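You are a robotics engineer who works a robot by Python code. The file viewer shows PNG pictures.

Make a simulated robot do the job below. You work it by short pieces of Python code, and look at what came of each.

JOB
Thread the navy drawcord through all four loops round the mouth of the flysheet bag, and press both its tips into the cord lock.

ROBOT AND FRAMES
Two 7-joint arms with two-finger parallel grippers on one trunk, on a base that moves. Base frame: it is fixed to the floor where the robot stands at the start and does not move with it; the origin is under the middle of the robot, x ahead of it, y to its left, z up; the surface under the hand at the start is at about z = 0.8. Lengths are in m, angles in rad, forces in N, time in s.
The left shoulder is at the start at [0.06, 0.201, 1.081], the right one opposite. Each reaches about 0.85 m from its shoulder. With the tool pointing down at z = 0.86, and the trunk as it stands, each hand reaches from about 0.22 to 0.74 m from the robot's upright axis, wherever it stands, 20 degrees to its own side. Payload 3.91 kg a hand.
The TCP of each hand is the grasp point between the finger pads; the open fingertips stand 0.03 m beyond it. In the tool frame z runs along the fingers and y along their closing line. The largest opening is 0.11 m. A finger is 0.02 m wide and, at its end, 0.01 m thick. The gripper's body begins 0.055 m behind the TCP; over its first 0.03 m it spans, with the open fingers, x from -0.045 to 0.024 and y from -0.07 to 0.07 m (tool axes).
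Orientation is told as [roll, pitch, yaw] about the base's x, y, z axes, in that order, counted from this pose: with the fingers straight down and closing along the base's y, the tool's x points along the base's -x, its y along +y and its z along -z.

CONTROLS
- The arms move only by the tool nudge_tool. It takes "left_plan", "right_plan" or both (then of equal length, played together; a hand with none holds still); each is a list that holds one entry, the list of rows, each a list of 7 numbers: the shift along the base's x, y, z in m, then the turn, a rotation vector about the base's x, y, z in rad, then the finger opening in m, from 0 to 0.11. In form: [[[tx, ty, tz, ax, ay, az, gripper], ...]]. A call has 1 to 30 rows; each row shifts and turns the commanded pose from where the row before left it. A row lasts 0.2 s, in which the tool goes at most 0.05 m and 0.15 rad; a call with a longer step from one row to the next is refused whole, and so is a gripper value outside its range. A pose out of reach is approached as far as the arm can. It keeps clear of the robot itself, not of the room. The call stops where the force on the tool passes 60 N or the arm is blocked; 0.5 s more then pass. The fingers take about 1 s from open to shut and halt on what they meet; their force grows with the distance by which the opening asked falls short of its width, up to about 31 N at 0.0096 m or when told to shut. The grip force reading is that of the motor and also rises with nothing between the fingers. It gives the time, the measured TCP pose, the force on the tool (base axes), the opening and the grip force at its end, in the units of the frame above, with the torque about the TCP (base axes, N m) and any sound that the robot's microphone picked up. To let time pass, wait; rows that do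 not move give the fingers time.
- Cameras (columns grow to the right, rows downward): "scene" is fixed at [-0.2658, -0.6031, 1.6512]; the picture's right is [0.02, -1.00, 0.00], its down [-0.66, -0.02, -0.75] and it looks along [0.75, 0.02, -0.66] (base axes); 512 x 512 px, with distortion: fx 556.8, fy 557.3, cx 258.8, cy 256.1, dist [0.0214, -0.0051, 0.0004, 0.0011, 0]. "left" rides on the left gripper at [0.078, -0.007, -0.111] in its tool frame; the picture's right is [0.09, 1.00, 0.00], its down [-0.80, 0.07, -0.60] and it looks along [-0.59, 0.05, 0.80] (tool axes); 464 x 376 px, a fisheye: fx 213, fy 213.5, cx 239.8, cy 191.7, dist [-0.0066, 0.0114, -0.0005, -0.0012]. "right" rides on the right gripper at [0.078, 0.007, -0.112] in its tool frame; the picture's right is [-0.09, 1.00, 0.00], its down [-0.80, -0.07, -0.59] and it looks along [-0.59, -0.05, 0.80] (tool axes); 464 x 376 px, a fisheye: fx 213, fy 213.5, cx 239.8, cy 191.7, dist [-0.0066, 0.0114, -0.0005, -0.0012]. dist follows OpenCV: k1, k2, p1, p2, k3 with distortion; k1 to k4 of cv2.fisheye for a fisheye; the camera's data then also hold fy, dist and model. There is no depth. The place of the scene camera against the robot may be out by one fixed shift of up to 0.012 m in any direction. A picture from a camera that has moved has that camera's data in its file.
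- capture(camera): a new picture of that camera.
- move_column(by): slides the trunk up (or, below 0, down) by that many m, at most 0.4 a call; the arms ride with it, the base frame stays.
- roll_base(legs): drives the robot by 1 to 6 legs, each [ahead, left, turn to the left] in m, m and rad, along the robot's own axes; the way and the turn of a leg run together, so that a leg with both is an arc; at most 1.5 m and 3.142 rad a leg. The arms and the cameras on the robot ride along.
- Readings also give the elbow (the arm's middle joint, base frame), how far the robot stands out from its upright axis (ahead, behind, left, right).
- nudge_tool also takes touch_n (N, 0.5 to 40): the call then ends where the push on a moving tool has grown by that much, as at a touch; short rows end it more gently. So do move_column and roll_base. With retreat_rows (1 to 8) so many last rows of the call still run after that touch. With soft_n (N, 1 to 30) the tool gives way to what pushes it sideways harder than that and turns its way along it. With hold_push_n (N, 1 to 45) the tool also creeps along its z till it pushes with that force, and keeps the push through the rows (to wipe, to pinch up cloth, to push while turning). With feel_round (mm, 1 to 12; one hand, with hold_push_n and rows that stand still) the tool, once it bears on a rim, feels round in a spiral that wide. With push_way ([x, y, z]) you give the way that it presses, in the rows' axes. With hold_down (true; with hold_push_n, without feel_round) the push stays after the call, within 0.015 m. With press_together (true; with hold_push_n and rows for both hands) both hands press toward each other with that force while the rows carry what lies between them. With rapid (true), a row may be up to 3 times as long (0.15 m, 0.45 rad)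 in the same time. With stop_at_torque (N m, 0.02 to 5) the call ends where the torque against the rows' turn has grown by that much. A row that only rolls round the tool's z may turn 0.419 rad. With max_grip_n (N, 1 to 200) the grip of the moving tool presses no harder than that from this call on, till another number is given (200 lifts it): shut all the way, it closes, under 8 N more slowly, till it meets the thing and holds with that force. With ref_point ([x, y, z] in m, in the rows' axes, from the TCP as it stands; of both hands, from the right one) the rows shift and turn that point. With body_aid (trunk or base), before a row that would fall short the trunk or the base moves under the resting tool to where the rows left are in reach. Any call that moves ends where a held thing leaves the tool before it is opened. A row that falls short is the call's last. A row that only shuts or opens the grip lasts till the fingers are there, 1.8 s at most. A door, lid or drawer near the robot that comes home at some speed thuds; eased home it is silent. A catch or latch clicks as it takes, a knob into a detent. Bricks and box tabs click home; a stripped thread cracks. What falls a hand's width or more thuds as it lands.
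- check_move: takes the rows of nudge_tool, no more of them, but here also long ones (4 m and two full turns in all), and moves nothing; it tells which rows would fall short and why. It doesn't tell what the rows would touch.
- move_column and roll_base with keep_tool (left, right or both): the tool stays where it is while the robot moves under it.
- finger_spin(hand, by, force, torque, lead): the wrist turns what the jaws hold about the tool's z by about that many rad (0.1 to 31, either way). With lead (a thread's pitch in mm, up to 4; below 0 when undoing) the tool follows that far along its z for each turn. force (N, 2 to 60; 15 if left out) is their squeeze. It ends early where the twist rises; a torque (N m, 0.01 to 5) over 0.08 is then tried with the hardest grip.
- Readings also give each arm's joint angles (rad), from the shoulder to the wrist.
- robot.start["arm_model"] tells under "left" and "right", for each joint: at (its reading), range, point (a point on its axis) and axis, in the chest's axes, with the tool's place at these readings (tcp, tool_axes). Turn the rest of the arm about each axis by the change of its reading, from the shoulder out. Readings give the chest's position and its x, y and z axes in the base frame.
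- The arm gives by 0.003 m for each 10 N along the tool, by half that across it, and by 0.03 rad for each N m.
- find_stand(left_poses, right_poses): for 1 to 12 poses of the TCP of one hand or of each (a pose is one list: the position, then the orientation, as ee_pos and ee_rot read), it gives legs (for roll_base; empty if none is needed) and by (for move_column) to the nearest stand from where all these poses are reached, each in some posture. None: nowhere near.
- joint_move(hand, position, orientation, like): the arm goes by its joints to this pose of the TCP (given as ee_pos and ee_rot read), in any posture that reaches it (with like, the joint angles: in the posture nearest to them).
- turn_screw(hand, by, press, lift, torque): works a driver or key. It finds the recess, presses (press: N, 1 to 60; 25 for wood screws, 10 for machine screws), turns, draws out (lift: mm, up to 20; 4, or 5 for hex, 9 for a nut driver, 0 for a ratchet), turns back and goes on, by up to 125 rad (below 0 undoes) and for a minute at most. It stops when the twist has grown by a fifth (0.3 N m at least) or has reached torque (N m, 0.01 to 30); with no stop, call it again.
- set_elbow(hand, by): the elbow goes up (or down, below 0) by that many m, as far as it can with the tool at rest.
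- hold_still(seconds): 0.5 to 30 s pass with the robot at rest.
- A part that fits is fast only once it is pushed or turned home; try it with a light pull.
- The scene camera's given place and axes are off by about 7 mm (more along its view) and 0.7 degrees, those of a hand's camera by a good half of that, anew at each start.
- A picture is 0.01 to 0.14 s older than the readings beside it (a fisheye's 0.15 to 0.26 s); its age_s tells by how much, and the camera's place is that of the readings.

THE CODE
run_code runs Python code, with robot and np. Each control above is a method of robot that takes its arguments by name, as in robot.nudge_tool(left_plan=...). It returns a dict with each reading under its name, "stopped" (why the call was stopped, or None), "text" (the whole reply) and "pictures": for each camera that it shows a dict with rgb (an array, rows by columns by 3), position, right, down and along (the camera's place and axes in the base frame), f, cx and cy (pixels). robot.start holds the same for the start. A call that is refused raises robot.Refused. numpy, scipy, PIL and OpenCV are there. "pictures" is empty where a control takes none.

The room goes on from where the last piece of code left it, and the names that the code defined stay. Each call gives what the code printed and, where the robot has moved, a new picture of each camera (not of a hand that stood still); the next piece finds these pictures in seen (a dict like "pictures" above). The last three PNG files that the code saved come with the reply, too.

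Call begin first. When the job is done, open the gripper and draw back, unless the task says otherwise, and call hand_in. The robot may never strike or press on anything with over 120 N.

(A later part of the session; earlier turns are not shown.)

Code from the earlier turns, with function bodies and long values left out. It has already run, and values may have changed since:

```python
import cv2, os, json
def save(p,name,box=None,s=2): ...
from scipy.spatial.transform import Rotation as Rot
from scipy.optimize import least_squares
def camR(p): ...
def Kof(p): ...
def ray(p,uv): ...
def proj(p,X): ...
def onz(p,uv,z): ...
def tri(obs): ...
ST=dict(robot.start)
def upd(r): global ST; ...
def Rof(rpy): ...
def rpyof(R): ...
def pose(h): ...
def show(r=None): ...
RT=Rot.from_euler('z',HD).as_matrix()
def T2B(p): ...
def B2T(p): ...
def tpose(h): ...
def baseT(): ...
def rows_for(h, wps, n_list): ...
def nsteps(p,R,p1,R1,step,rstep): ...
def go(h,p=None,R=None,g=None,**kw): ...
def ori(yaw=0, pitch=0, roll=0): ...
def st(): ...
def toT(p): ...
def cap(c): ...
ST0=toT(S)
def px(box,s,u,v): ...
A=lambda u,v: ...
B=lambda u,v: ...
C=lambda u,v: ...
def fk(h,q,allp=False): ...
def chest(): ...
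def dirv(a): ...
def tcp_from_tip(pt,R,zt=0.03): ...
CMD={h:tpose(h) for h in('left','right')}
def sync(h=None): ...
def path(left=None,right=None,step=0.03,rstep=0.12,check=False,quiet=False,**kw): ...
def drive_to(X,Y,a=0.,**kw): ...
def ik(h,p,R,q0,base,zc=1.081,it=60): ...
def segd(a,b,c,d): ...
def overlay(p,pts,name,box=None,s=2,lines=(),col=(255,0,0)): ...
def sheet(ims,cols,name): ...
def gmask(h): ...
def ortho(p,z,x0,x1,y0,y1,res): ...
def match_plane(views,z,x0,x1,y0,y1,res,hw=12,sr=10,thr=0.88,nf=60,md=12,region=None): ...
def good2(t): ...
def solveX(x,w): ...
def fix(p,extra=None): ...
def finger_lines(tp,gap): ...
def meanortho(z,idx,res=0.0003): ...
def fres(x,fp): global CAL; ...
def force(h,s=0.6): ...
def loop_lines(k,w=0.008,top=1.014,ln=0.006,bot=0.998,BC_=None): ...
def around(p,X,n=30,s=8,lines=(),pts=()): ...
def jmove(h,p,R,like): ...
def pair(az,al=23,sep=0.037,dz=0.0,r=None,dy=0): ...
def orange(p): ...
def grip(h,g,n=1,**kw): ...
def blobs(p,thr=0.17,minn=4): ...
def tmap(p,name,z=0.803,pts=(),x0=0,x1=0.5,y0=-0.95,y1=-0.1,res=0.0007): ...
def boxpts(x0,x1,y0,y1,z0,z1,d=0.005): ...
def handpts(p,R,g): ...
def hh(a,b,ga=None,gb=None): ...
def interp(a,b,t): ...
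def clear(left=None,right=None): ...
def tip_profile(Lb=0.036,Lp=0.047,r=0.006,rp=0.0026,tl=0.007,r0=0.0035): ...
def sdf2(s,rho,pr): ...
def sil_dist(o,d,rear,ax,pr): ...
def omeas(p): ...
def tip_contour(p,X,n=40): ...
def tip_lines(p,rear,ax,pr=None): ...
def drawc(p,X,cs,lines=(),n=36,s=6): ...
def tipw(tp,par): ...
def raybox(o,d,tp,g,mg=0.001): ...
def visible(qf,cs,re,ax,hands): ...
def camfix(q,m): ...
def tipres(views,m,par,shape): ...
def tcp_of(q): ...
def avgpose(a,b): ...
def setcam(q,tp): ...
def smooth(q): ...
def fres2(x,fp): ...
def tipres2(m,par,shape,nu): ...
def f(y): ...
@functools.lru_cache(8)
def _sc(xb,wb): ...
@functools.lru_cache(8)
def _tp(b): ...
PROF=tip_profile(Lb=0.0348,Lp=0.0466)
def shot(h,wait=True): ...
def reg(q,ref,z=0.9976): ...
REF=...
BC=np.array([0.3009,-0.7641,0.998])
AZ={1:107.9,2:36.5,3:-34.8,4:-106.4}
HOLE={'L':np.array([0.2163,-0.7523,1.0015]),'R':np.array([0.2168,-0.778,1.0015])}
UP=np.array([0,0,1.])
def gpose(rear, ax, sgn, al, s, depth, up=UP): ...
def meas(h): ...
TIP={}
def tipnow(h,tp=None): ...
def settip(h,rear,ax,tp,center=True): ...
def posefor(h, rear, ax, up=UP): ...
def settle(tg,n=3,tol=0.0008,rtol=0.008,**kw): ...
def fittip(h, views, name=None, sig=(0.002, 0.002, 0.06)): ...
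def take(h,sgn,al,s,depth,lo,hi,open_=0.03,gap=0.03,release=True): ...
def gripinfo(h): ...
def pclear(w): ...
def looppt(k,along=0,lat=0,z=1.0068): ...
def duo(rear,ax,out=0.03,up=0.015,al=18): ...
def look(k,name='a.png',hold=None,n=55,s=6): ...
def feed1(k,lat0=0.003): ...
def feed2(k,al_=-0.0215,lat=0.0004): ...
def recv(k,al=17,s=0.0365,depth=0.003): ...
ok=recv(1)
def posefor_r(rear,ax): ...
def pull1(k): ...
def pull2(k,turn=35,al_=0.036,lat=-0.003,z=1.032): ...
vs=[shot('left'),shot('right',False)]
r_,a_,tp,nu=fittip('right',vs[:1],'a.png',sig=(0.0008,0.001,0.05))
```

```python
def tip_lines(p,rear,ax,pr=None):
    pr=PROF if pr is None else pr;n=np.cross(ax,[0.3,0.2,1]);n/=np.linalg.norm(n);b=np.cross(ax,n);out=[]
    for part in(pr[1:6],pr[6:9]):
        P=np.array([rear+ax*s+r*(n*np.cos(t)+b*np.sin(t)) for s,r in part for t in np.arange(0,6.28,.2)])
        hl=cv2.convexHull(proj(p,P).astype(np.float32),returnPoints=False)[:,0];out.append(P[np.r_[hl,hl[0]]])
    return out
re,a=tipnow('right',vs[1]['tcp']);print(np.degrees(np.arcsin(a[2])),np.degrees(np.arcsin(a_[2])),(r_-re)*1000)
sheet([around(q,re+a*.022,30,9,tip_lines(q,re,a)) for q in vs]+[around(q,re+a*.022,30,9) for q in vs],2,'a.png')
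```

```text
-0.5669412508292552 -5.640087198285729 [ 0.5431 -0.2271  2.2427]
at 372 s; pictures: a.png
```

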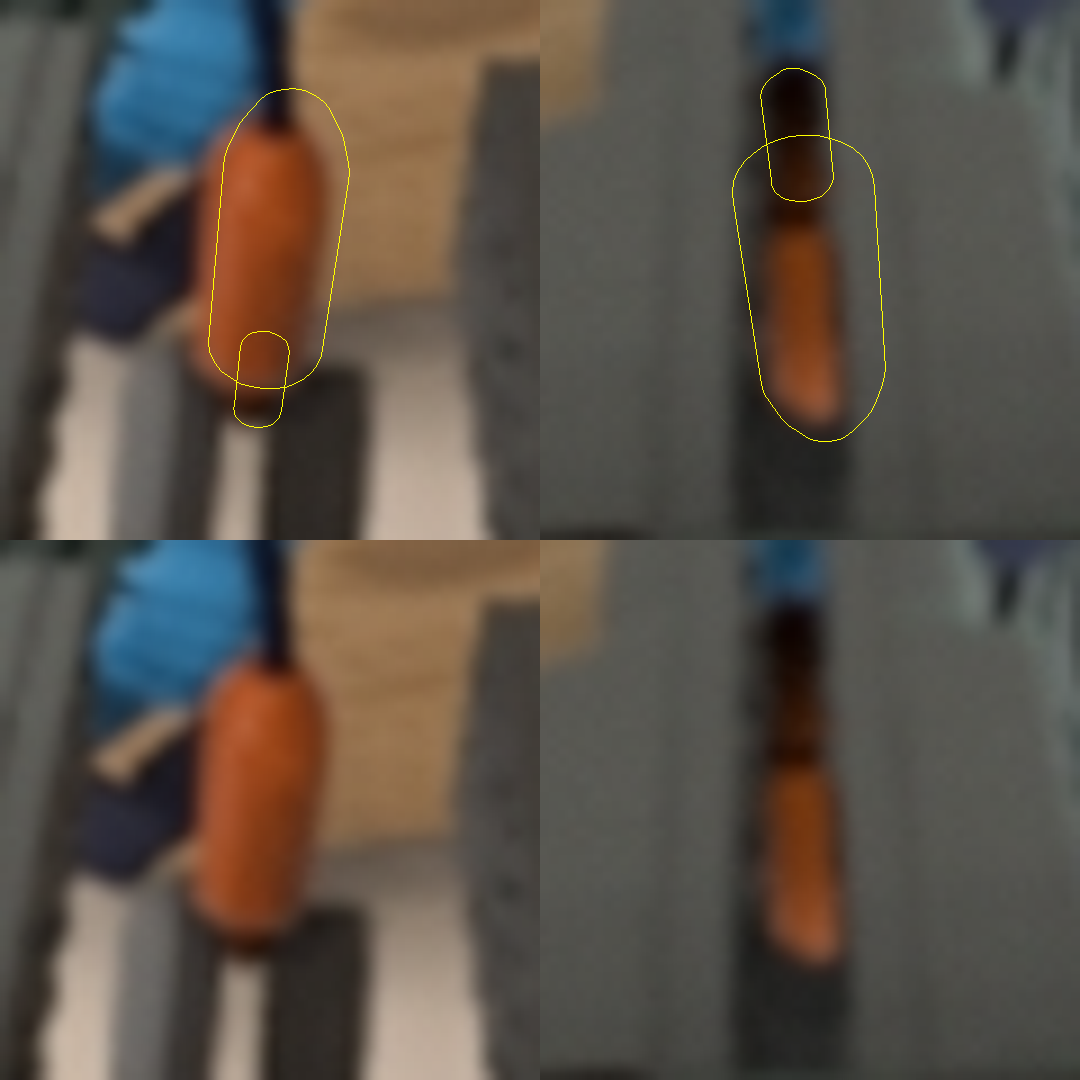

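```python
PROF=np.array([(0.0018,0),(0.0018,0.003),(0.0045,0.005),(0.008,0.006),(0.0336,0.006),(0.0348,0.0048),(0.0348,0.0026),(0.0451,0.0026),(0.0466,0.0014),(0.0466,0)])
def sdf2(s,rho,pr):
    Q=np.stack([s,rho],-1)[...,None,:];a=pr[:-1];b=pr[1:]-a
    t=np.clip(((Q-a)*b).sum(-1)/((b*b).sum(-1)+1e-15),0,1);d=np.linalg.norm(Q-a-t[...,None]*b,axis=-1).min(-1)
    ins=(s>pr[0,0])&(s<pr[-1,0])&(rho<np.interp(s,pr[1:-1,0]+np.arange(len(pr)-2)*1e-9,pr[1:-1,1]))
    return np.where(ins,-d,d)
def seen_shift(q,re,a,yv):
    cs=tip_contour(q,re+a*.022,32)
    if len(cs)<12: return None
    d=ray(q,cs);v=re+a*.022-q['position'];v/=np.linalg.norm(v);u=np.cross(v,yv);u/=np.linalg.norm(u)
    f=lambda y:np.r_[(sil_dist(q['position'],d,re+yv*y[0]+u*y[1],a,PROF)-y[2])/0.0005,y[2]/0.0003]
    return least_squares(f,np.zeros(3),x_scale=1e-3,loss='cauchy').x
def take(h,sgn,al,s,depth,lo,hi,open_=0.03,gap=0.03,release=True,vis=True):
    o='right' if h=='left' else 'left'
    re_w,ax_w=tipnow(o);P_=gpose(re_w,ax_w,sgn,al,s,depth)
    r=go(h,*P_,gap,step=0.004,rstep=0.05,touch_n=4,quiet=True)
    if r['stopped']: return False
    settle({h:P_},touch_n=4)
    if ST['stopped']: return False
    if vis:
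        for i in range(2):
            q=shot(h);yv=q['tcp'][1][:,1];sh=seen_shift(q,re_w,ax_w,yv)
            if sh is None: break
            off=(re_w+ax_w*s+yv*sh[0]-q['tcp'][0])@yv;print('  seen shift',(sh*1000).round(1),'off-centre',round(off*1000,1))
            if abs(off)<0.0007 or abs(off)>0.004: break
            go(h,CMD[h][0]+yv*off*0.9,quiet=True,touch_n=4)
    grip(h,0.0,2);print('  forces',force('left'),np.array(ST['right_wrist_force'])@RT)
    if not lo<ST[h+'_finger_gap']<hi: print('BAD GAP');return False
    re_w,ax_w=tipnow(o);settip(h,re_w,ax_w,meas(h));gripinfo(h)
    if release: grip(o,open_,2)
    return True
ok=take('left',1,16,0.013,0.0028,0.0095,0.0122,release=False);print(ok)
vs=[shot('left'),shot('right',False)];re,a=tipnow('left',vs[0]['tcp'])
sheet([around(q,re+a*.022,40,8,tip_lines(q,re,a)) for q in vs],2,'a.png')
```

```text
settled left 3 [0.6 1.3 0.7] 0.21
  seen shift [-1.4 -0.1 -0.3] off-centre -2.1
  seen shift [-0.8 -0.5 -0.2] off-centre -0.0
left gap 0.0111 grip 30.9 F [-0.4774  0.6497 -0.3   ] None
  forces [-0.0494  0.7795  0.3   ] [ 0.2595 -0.856  -0.8   ]
left corners (s, height above axis) mm [(np.float64(12.5), np.float64(-3.7)), (np.float64(-6.7), np.float64(-9.2))]
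True
at 379 s; pictures: scene, left, a.png
```

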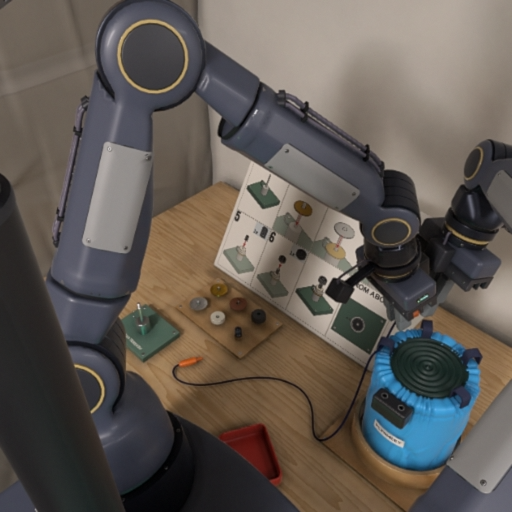

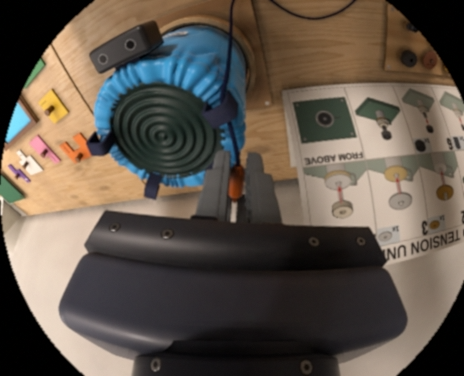

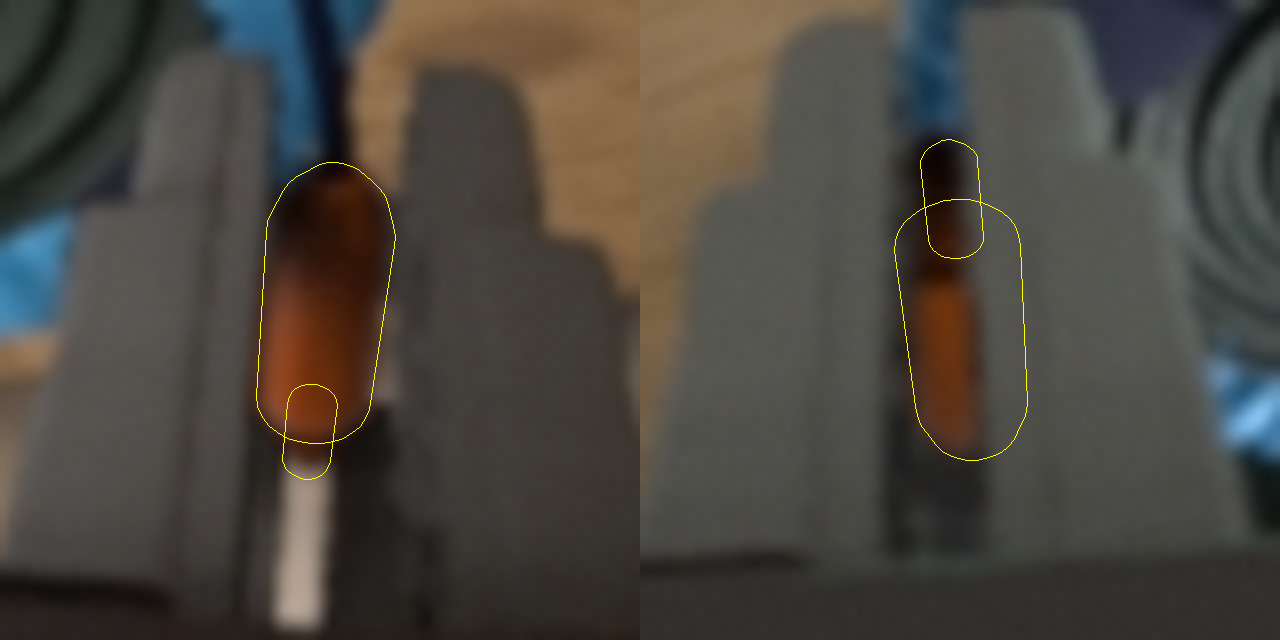

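```python
def to_next(k,z=1.034):
    grip('right',0.03,2)
    re0,a0=tipnow('left');t0=np.degrees(np.arctan2(a0[1],a0[0]));t1=AZ[k]-90;t0=t1+((t0-t1+180)%360-180)
    go('right',CMD['right'][0]+a0*0.02+UP*0.012,None,0.034,step=0.008,touch_n=5,quiet=True)
    re1=looppt(k,-0.0575,0.001,z);W=[duo(re0+(re1-re0)*f_,dirv(t0+(t1-t0)*f_),0.028,0.012) for f_ in(.5,1)]
    WL=[w_[0] for w_ in W];WR=[(*w_[1],0.034) for w_ in W]
    print('clear',clear(WL,WR),'poster',[pclear(w_) for w_ in WR+WL])
    r=path(left=WL,right=WR,step=0.006,rstep=0.06,touch_n=5,quiet=True)
    vs=[shot('left'),shot('right',False)];o=fittip('left',vs,'a.png',sig=(0.0008,0.001,0.035));return o,vs
o,vs=to_next(2);st()
sheet([around(q,looppt(2,-0.02,0,1.02),60,6,tip_lines(q,*o[:2])+loop_lines(2,0.0105,1.0162,0.00625)) for q in vs],2,'b.png')
```

```text
right gap 0.0294 grip 0.1 F [-0.4319 -0.2711  0.9   ] None
clear [np.float64(0.033), np.float64(0.04)] poster [np.float64(0.086), np.float64(0.114), np.float64(0.134), np.float64(0.13)]
fit d(along,perp) mm [0.8 0.5] pitch,yaw deg [-2.9  0.5] other cam shift [-0.2 -0.2  0.1] sd [0.5 0.4 1.1]
left [ 0.3136 -0.6776  1.0573] [ -0.3 -15.9 -53.3] F [-0.1, 1.2, 0.0] gap 0.0111 31.2 q [-0.194, 0.539, 0.225, 1.829, -0.442, 0.724, -0.251]
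right [ 0.3664 -0.7504  1.0688] [  0.  -18.1 126.3] F [-0.1, 0.1, 0.3] gap 0.0334 0.0 q [-0.065, 0.852, 0.442, 1.299, -0.356, 1.276, -1.628]
base [-0.1486 -0.7229 -0.001 ] t 385.0 trunk [-0.585, 0.005]
at 386 s; pictures: scene, right, left, a.png, b.png
```

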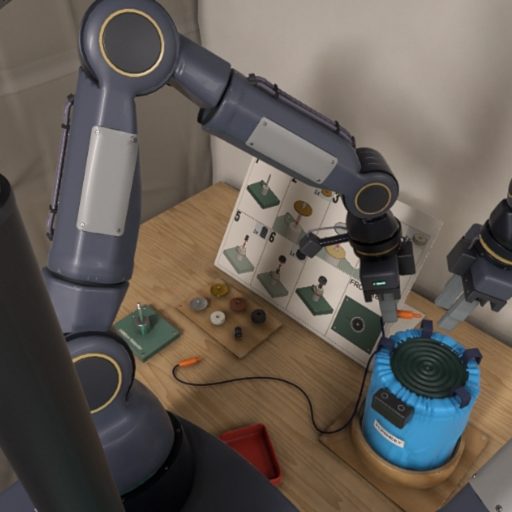

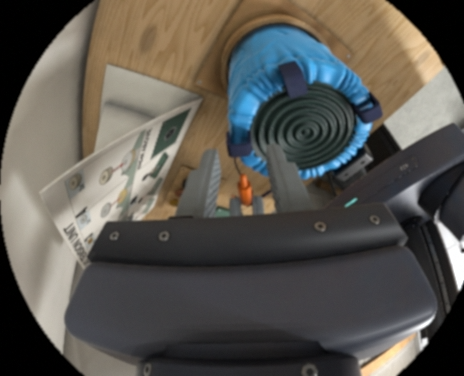

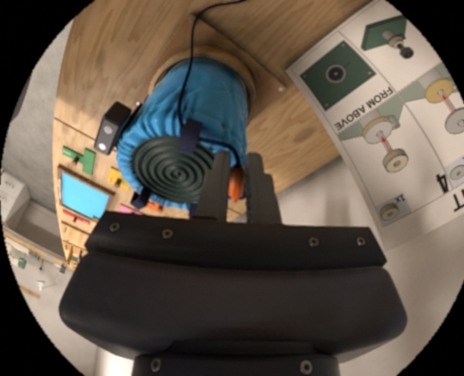

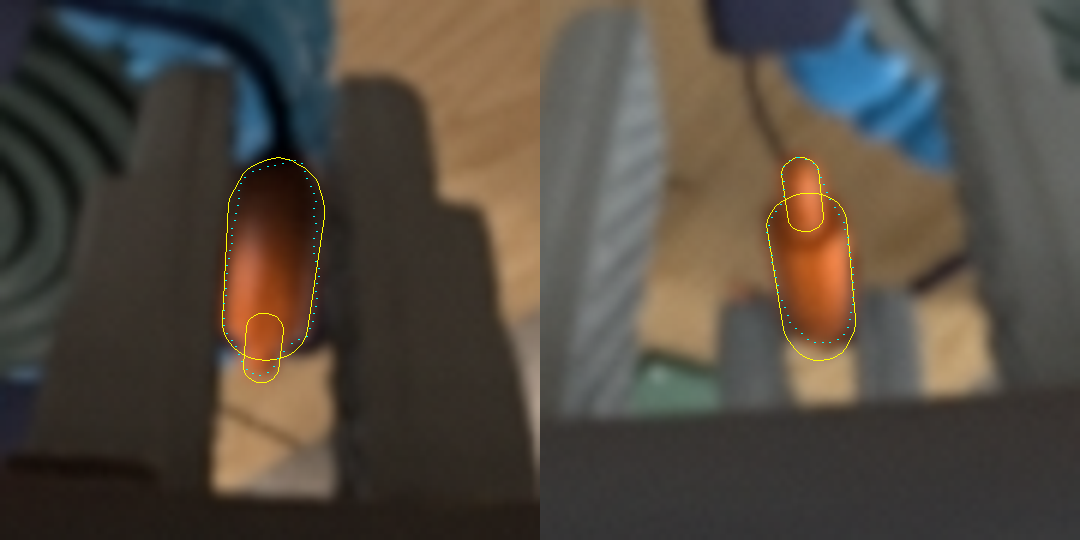

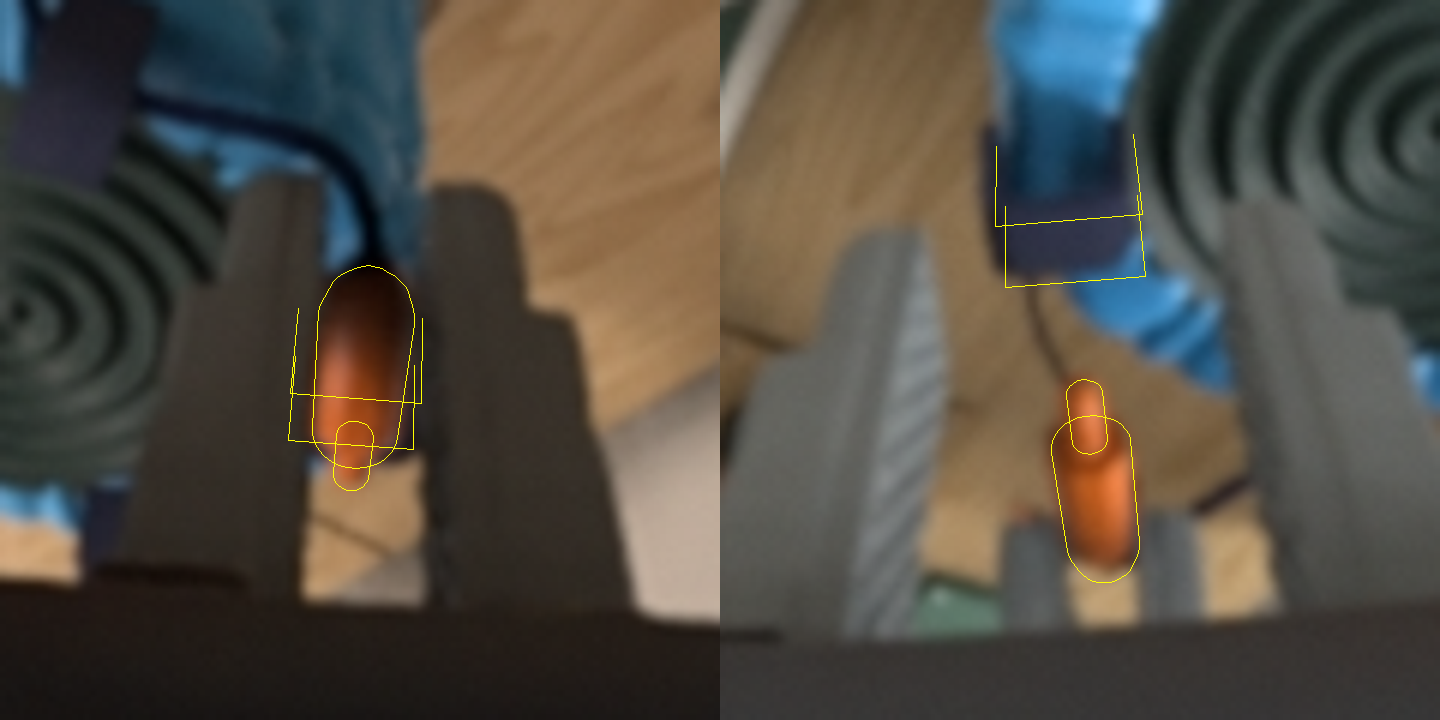

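```python
LR=0.0627
def blend(h,o,k=0.5):
    old=TIP[h];settip(h,o[0],o[1],o[2]);a=old[1]*(1-k)+TIP[h][1]*k;TIP[h]=(old[0]*(1-k)+TIP[h][0]*k,a/np.linalg.norm(a));gripinfo(h)
blend('left',o)
print(feed1(2,0.001));vs=look(2,hold='left',n=45,s=8)
```

```text
left corners (s, height above axis) mm [(np.float64(12.2), np.float64(-4.2)), (np.float64(-6.9), np.float64(-10.2))]
ERR right [0.003  0.0028 0.0013] 0.005187220274055202
  settled left 1 [-0.3  0.4  0.4] 0.43
ERR left [ 0.0012  0.0025 -0.0011] 0.004009679533214496
  settled left 3 [ 0.5  0.6 -0.2] 0.16
[1.2994 0.9547 1.6   ]
True
at 398 s; pictures: scene, right, left, a.png
```

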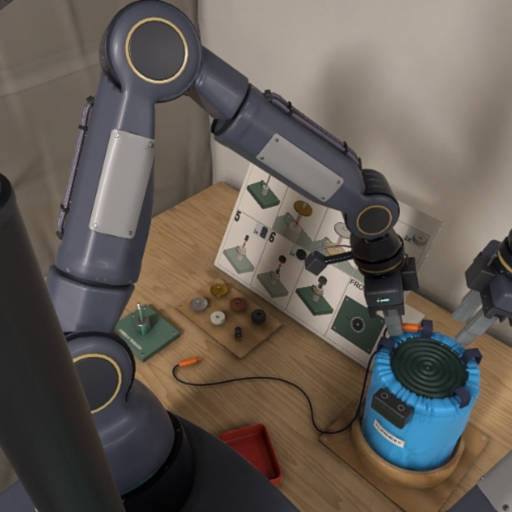

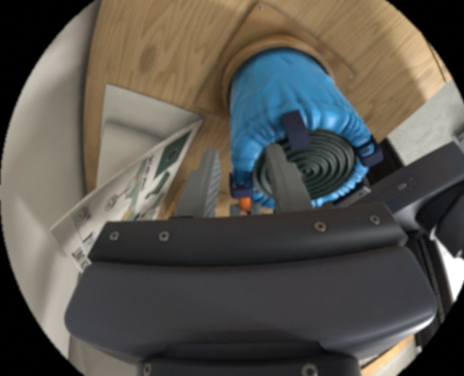

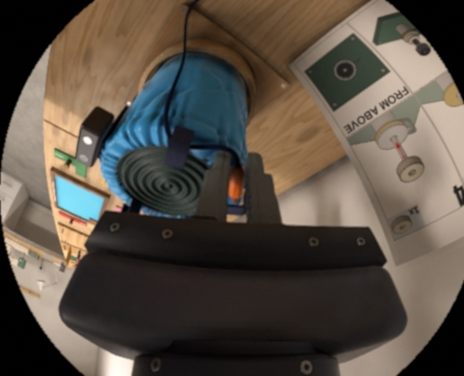

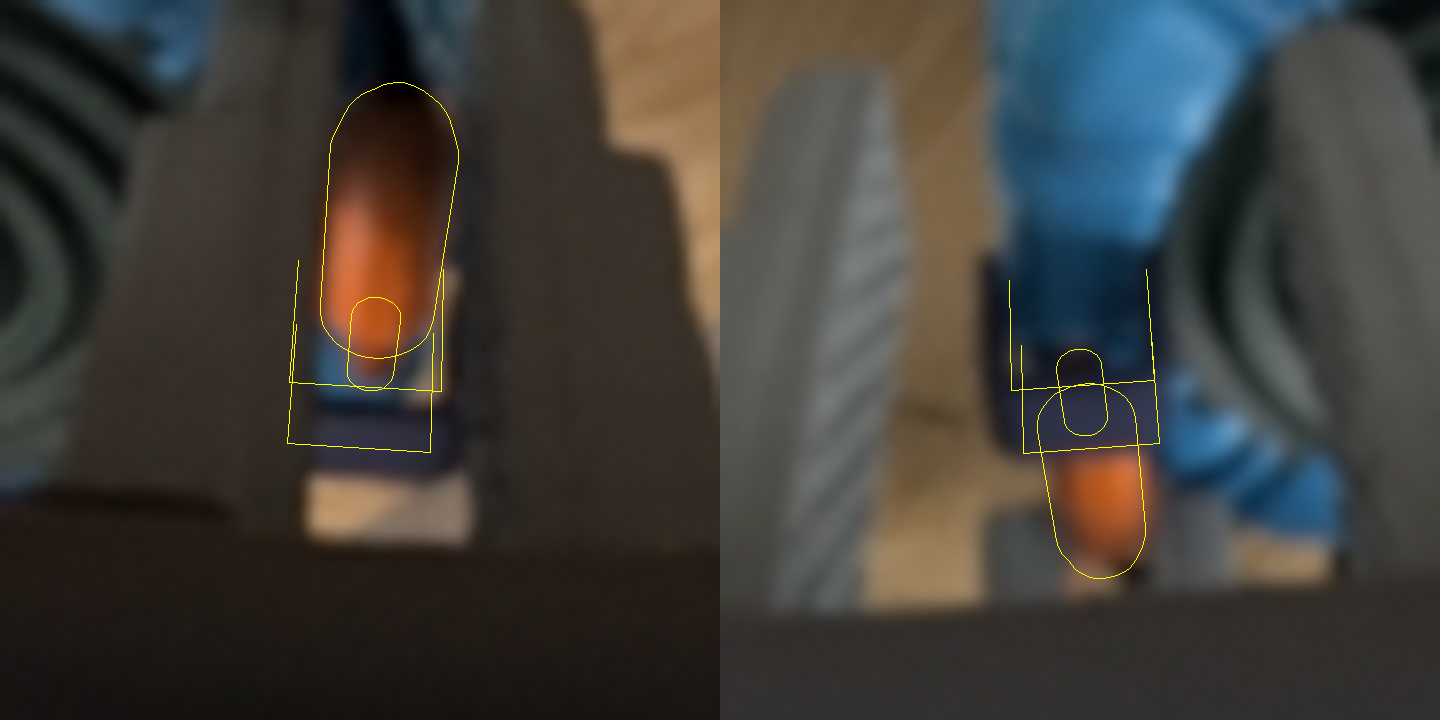

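```python
def tilt(h,deg,about):
    p,R=CMD[h];Q=Rot.from_rotvec(np.radians(deg)*np.cross(UP,tipnow(h)[1])).as_matrix();return about+Q@(p-about),Q@R
P_=tilt('left',1.5,looppt(2));go('left',P_[0]+UP*0.0004,P_[1],quiet=True);print(force('left'))
print(feed2(2,-0.0205,0.0));vs=look(2,hold='left',n=45,s=8)
```

```text
[ 0.5461 -0.7223  0.1   ]
ERR left [ 0.0006  0.0026 -0.0024] 0.0039472487840676645
rear along,lat,z -0.0203 -0.0016 1.0098 pitch -1.5 F [ 0.6952 -0.4435 -0.1   ]
True
at 404 s; pictures: scene, left, a.png
```

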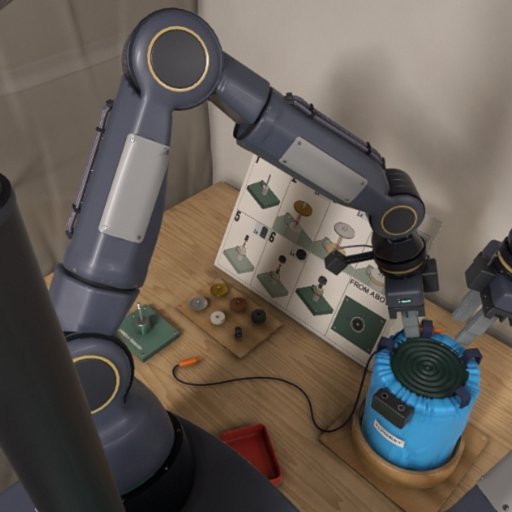

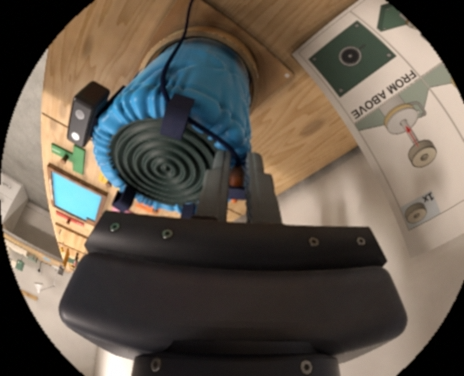

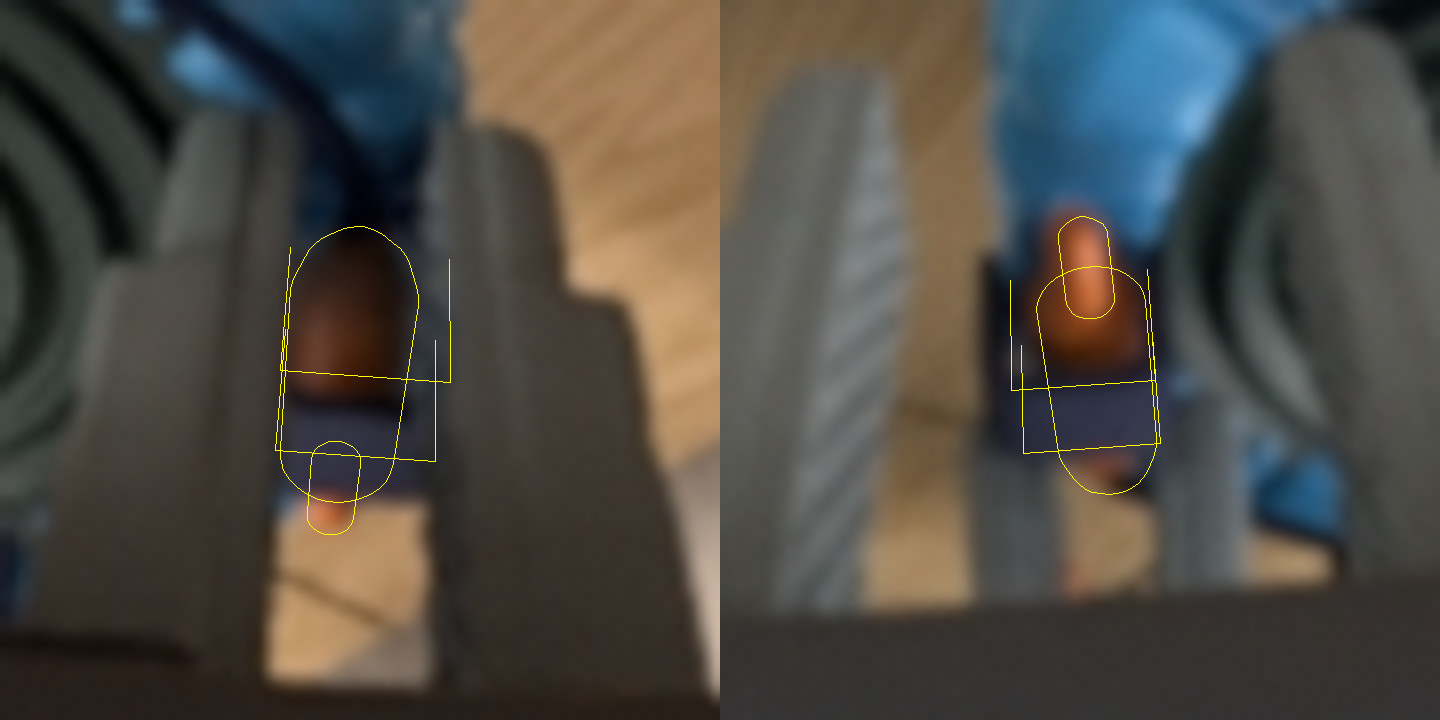

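```python
AZ[2]=35.0
ok=recv(2,al=16.5,s=0.037,depth=0.003);print(ok)
vs=look(2,hold='left',n=45,s=8)
```

```text
hand gap 0.0112 lowest 0.9995
  settled right 1 [-0.9 -0.8  0.6] 0.31
  settled right 3 [0.4 0.2 0.7] 0.2
  seen shift [-0.8 -0.4  0.3] off-centre -0.4
right gap 0.0045 grip 30.8 F [ 2.6027  2.0508 -0.1   ] None
  forces [-1.4979 -0.4541  0.9   ] [2.6444 0.9886 0.8   ]
right corners (s, height above axis) mm [(np.float64(37.4), np.float64(-3.8)), (np.float64(56.6), np.float64(-9.4))]
True
at 411 s; pictures: scene, right, a.png
```

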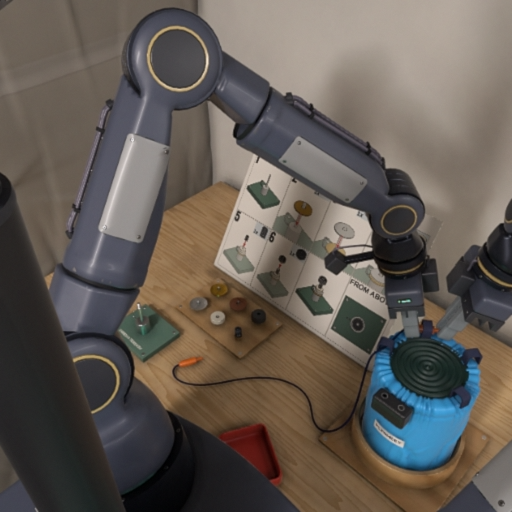

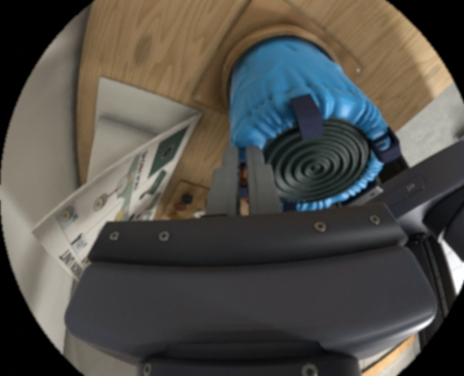

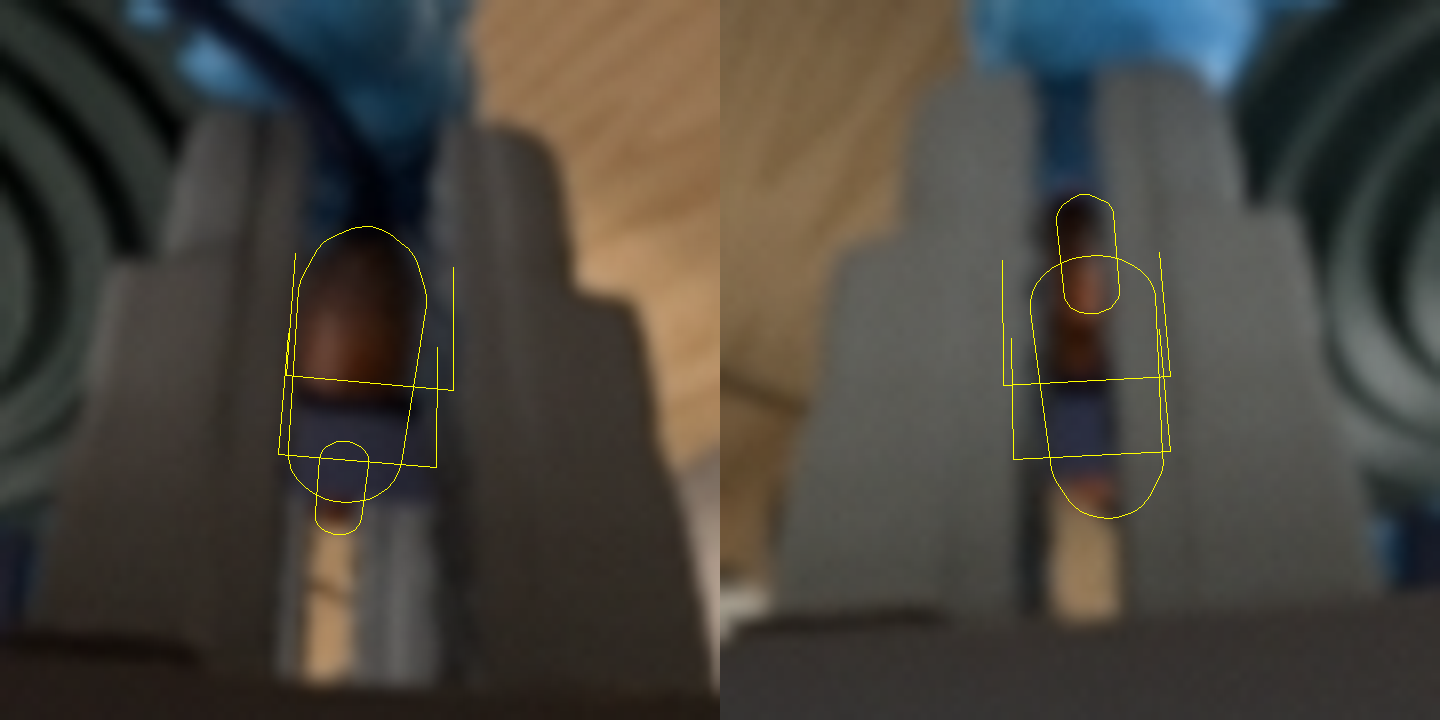

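```python
ok=pull1(2) and pull2(2);print(ok)
vs=[shot('left'),shot('right',False)];re,a=tipnow('right',vs[1]['tcp'])
sheet([around(q,re+a*.022,34,9,tip_lines(q,re,a)) for q in vs],2,'a.png')
o=fittip('right',vs[:1],None,sig=(0.0008,0.001,0.035))
save(shot('scene',False),'b.png',(380,290,512,400),8)
```

```text
left gap 0.0258 grip 0.1 F [-1.3527 -0.3166 -0.9   ] None
rear -0.0213 -0.0009 1.0112
ERR right [ 0.0036  0.0017 -0.0006] 0.005532552190546088
F [-0.2789  0.1491 -0.5   ] gap 0.0002
clear [np.float64(0.032), np.float64(0.026)] poster [np.float64(0.133), np.float64(0.16), np.float64(0.114), np.float64(0.101)]
STOPPED stopped in row 1 (right hand): the held thing left the tool; the commanded pose is now the measured one []
F [ 0.3515 -0.0804  0.8   ] gap 0.0002
False
fit d(along,perp) mm [ 0.2 -0.4] pitch,yaw deg [ 0.4 -1.1] other cam shift [ 1.9  1.5 -0.2] sd [0.7 0.8 1.9]
at 419 s; pictures: scene, right, left, a.png, b.png
```

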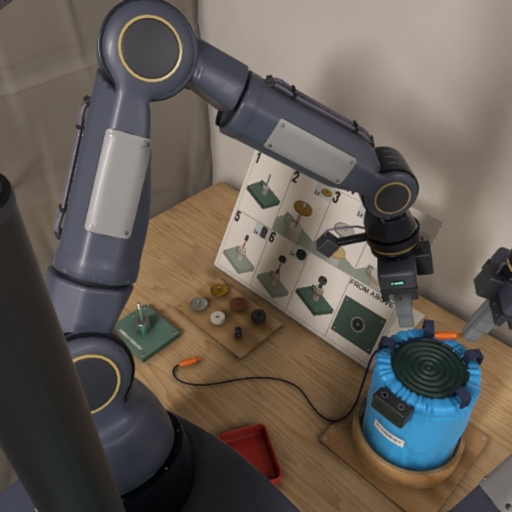

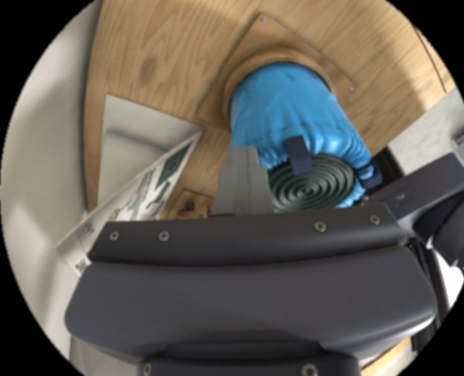

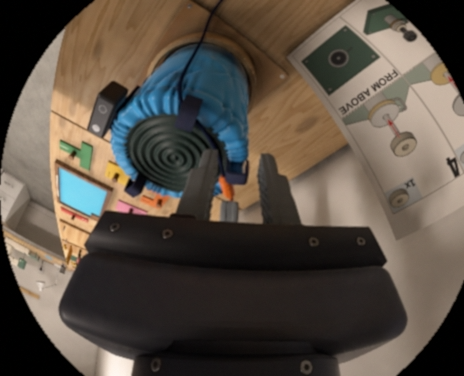

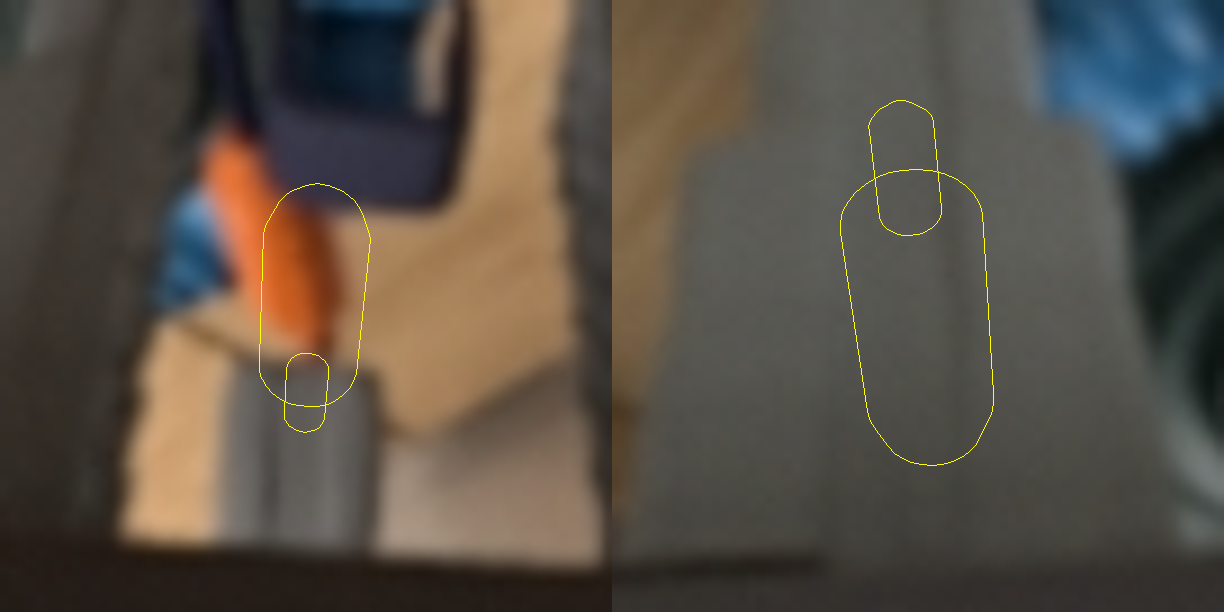

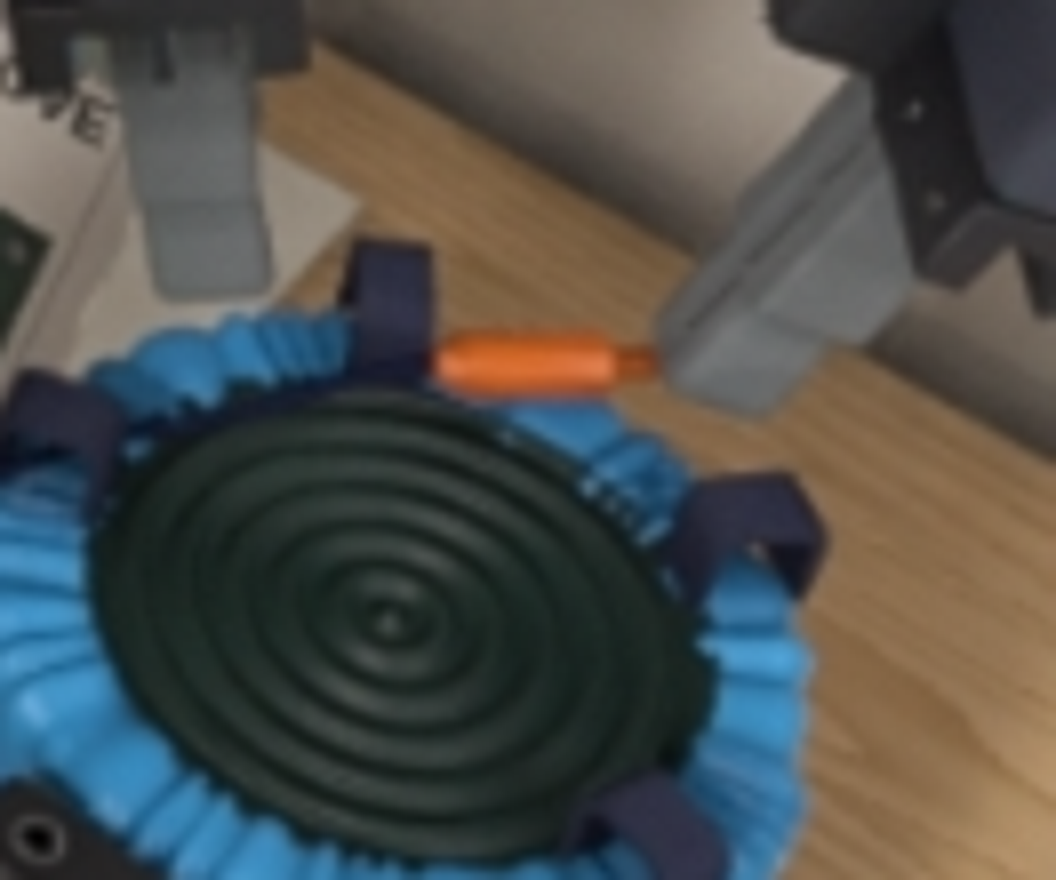

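```python
st();print(force('right',1.0),force('left',0.6))
pl=shot('left');ps=shot('scene',False)
save(pl,'a.png',(140,70,280,230),7)
# scene camera offset, from the known bag centre and holes
for X,uv in((BC,(427.2,367.6)),(HOLE['L'],(384,395.8)),(HOLE['R'],(400.8,408))): print(proj(ps,X)-np.array(uv))
def loop_all(w=0.0105,top=1.0162): return sum([loop_lines(k,w,top,0.00625) for k in AZ],[])
overlay(ps,[],'b.png',(365,305,490,425),8,loop_all())
```

```text
left [ 0.328  -0.6937  1.0602] [ -0.2 -15.9 -53.6] F [-0.9, 0.3, -0.6] gap 0.0298 0.0 q [-0.23, 0.59, 0.22, 1.754, -0.442, 0.754, -0.239]
right [ 0.3909 -0.7861  1.0331] [  0.1 -17.8 126.7] F [-0.1, -0.2, 0.2] gap 0.0002 23.9 q [0.009, 0.918, 0.417, 1.246, -0.387, 1.26, -1.73]
base [-0.1486 -0.7229 -0.001 ] t 419.3 trunk [-0.585, 0.005]
[-0.6536 -0.6187 -1.    ] [-0.9053  0.52    0.3   ]
[-6.0665 -0.9564]
[-3.9075 -0.1987]
[-4.6715 -1.0876]
at 421 s; pictures: scene, a.png, b.png
```

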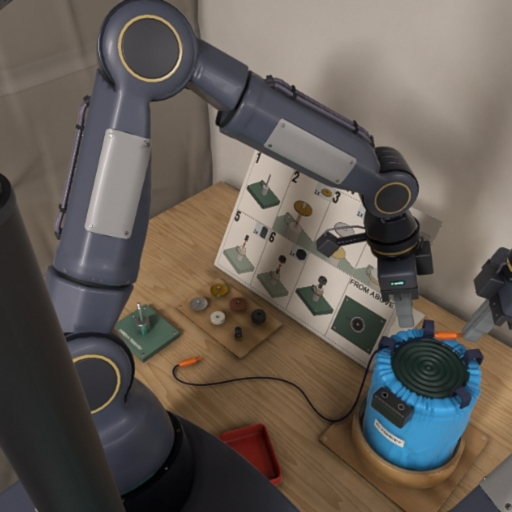

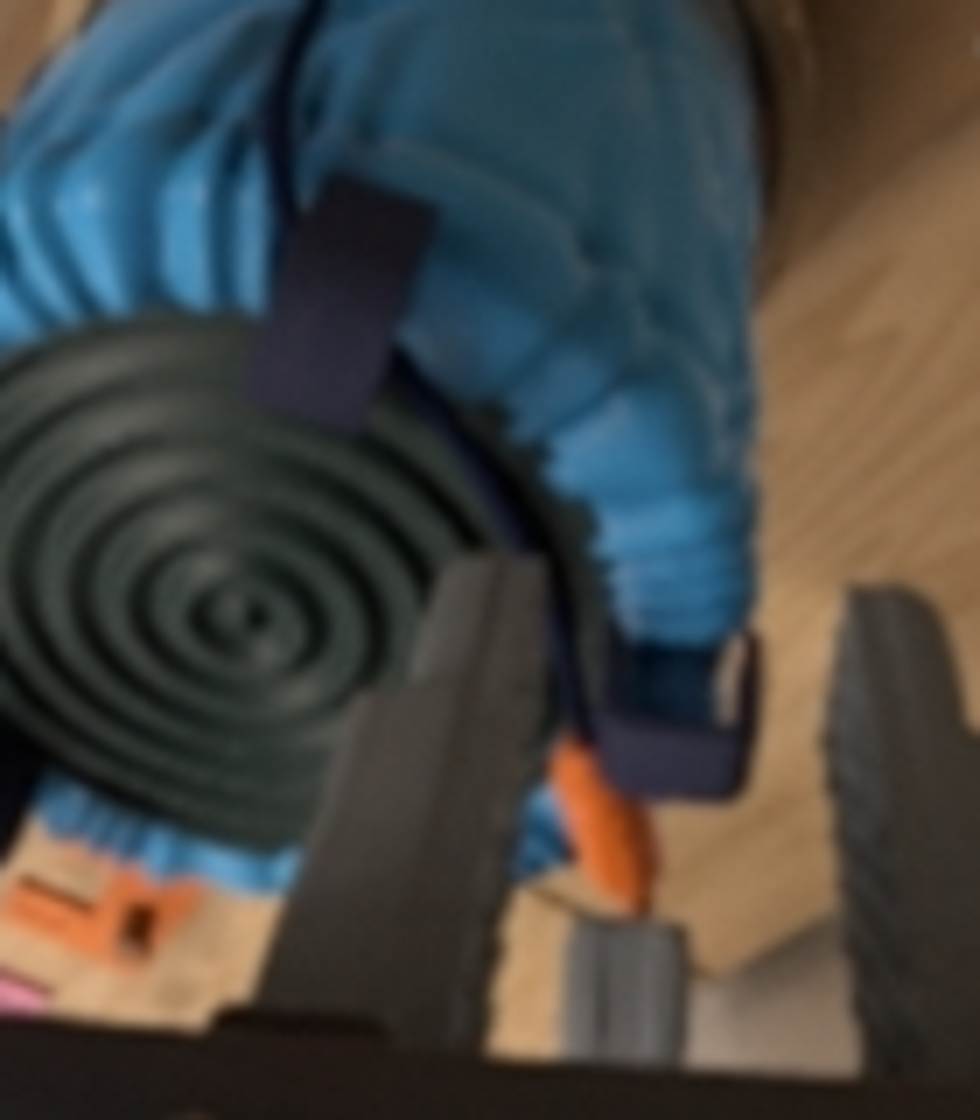

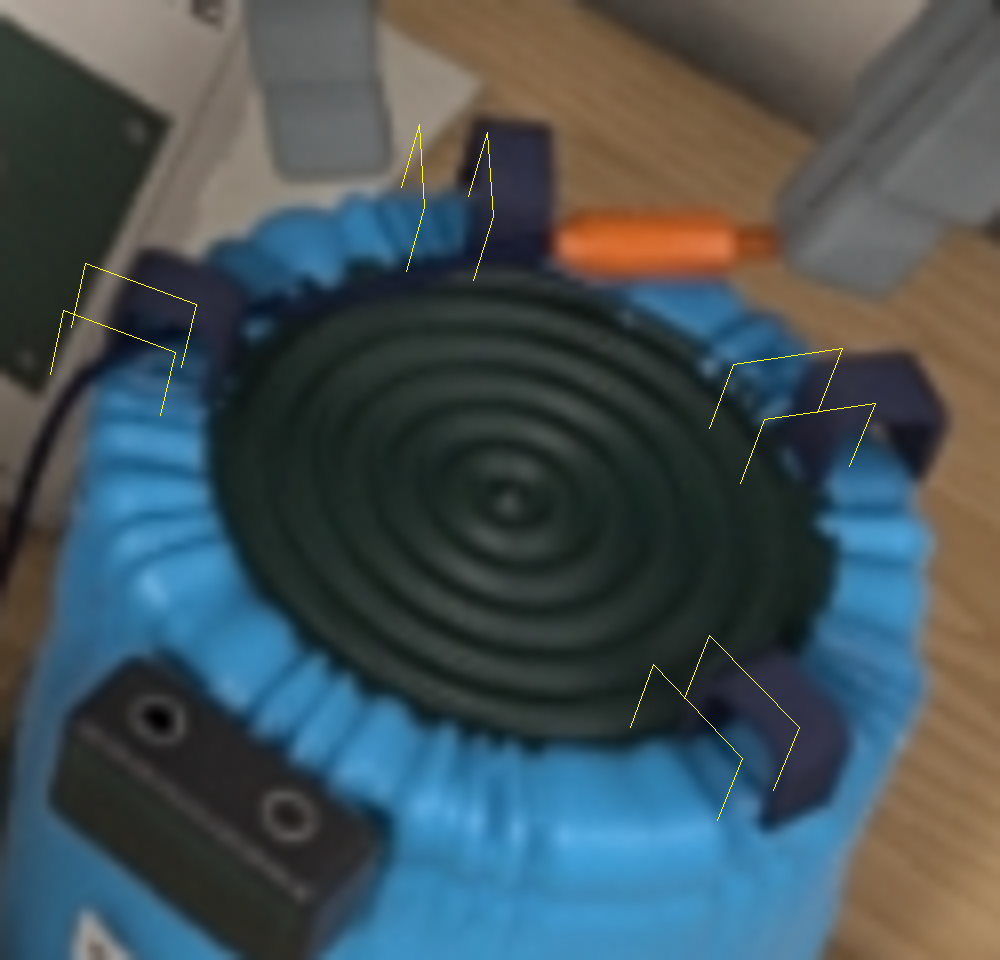

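```python
# correct the scene camera using the start picture (bag untouched then)
K3=[(np.array([0.3009,-0.7641,0.9976]),(427.2,367.6)),(HOLE['L'],(384,395.8)),(HOLE['R'],(400.8,408))]
for k,uv in((1,(385.5,342.8)),(2,(425.5,325.5)),(3,(471.5,353)),(4,(462.5,393.5))):
    X=BC+0.0622*dirv({1:107.9,2:36.5,3:-34.8,4:-106.4}[k]);X[2]=1.0162;K3.append((X,uv))
def scam(m):
    q=dict(ST0);P_,R_=camfix(ST0,m);q['position']=P_;q['right'],q['down'],q['along']=R_.T;return q
s=least_squares(lambda m:np.r_[np.concatenate([proj(scam(m),X)-uv for X,uv in K3])/0.7,m/np.array([.008]*3+[.012]*3)],np.zeros(6),x_scale=1e-3);SCAL=s.x;print(SCAL,s.fun[:14].round(1)*.7)
def fixs(p): q=scam(SCAL);q['rgb']=p['rgb'];q['hand']='scene';return q
psf=fixs(ps)
ra=tri([(pl,(222.1,175.5)),(psf,(433.9,334.9))]);sh_=tri([(pl,(229.6,195.3)),(psf,(456.7,334.9))]);print(ra,sh_)
for X in(ra[0],sh_[0]): d=X-BC;print('r',np.hypot(*d[:2]),'az',np.degrees(np.arctan2(d[1],d[0])))
p,R=meas('right');print('right finger inner corner',p+R@[-.01,0,.03])
print('bag shift',reg(pl,REF),reg(psf,REF),reg(fixs(ST0),REF))
sheet([overlay(fixs(q),[],None,(355,305,495,490),5,loop_all()) for q in(ST0,ps)],2,'a.png')
```

```text
[ 0.001   0.0032  0.0153 -0.0009 -0.0062 -0.006 ] [-0.56 -0.21  0.63  0.63  0.21  0.14  0.42  0.07  0.63  0.14 -0.07  0.14
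 -1.05 -0.84]
(array([ 0.3483, -0.7426,  1.0094]), [array([0.4, 1. ]), array([-0.5,  0.5])]) (array([ 0.3753, -0.7651,  1.0066]), [array([0.2, 0.4]), array([-0.2,  0.2])])
r 0.052013447728625026 az 24.42291978174974
r 0.07440588413645274 az -0.7700651787758797
right finger inner corner [ 0.3805 -0.7714  1.0069]
bag shift (0.83, array([ 1.6, -0.6]), np.float32(-1.66)) (0.9, array([ 2.5, -0.4]), np.float32(-1.95)) (0.89, array([0.6, 1.2]), np.float32(0.04))
at 421 s; pictures: a.png
```

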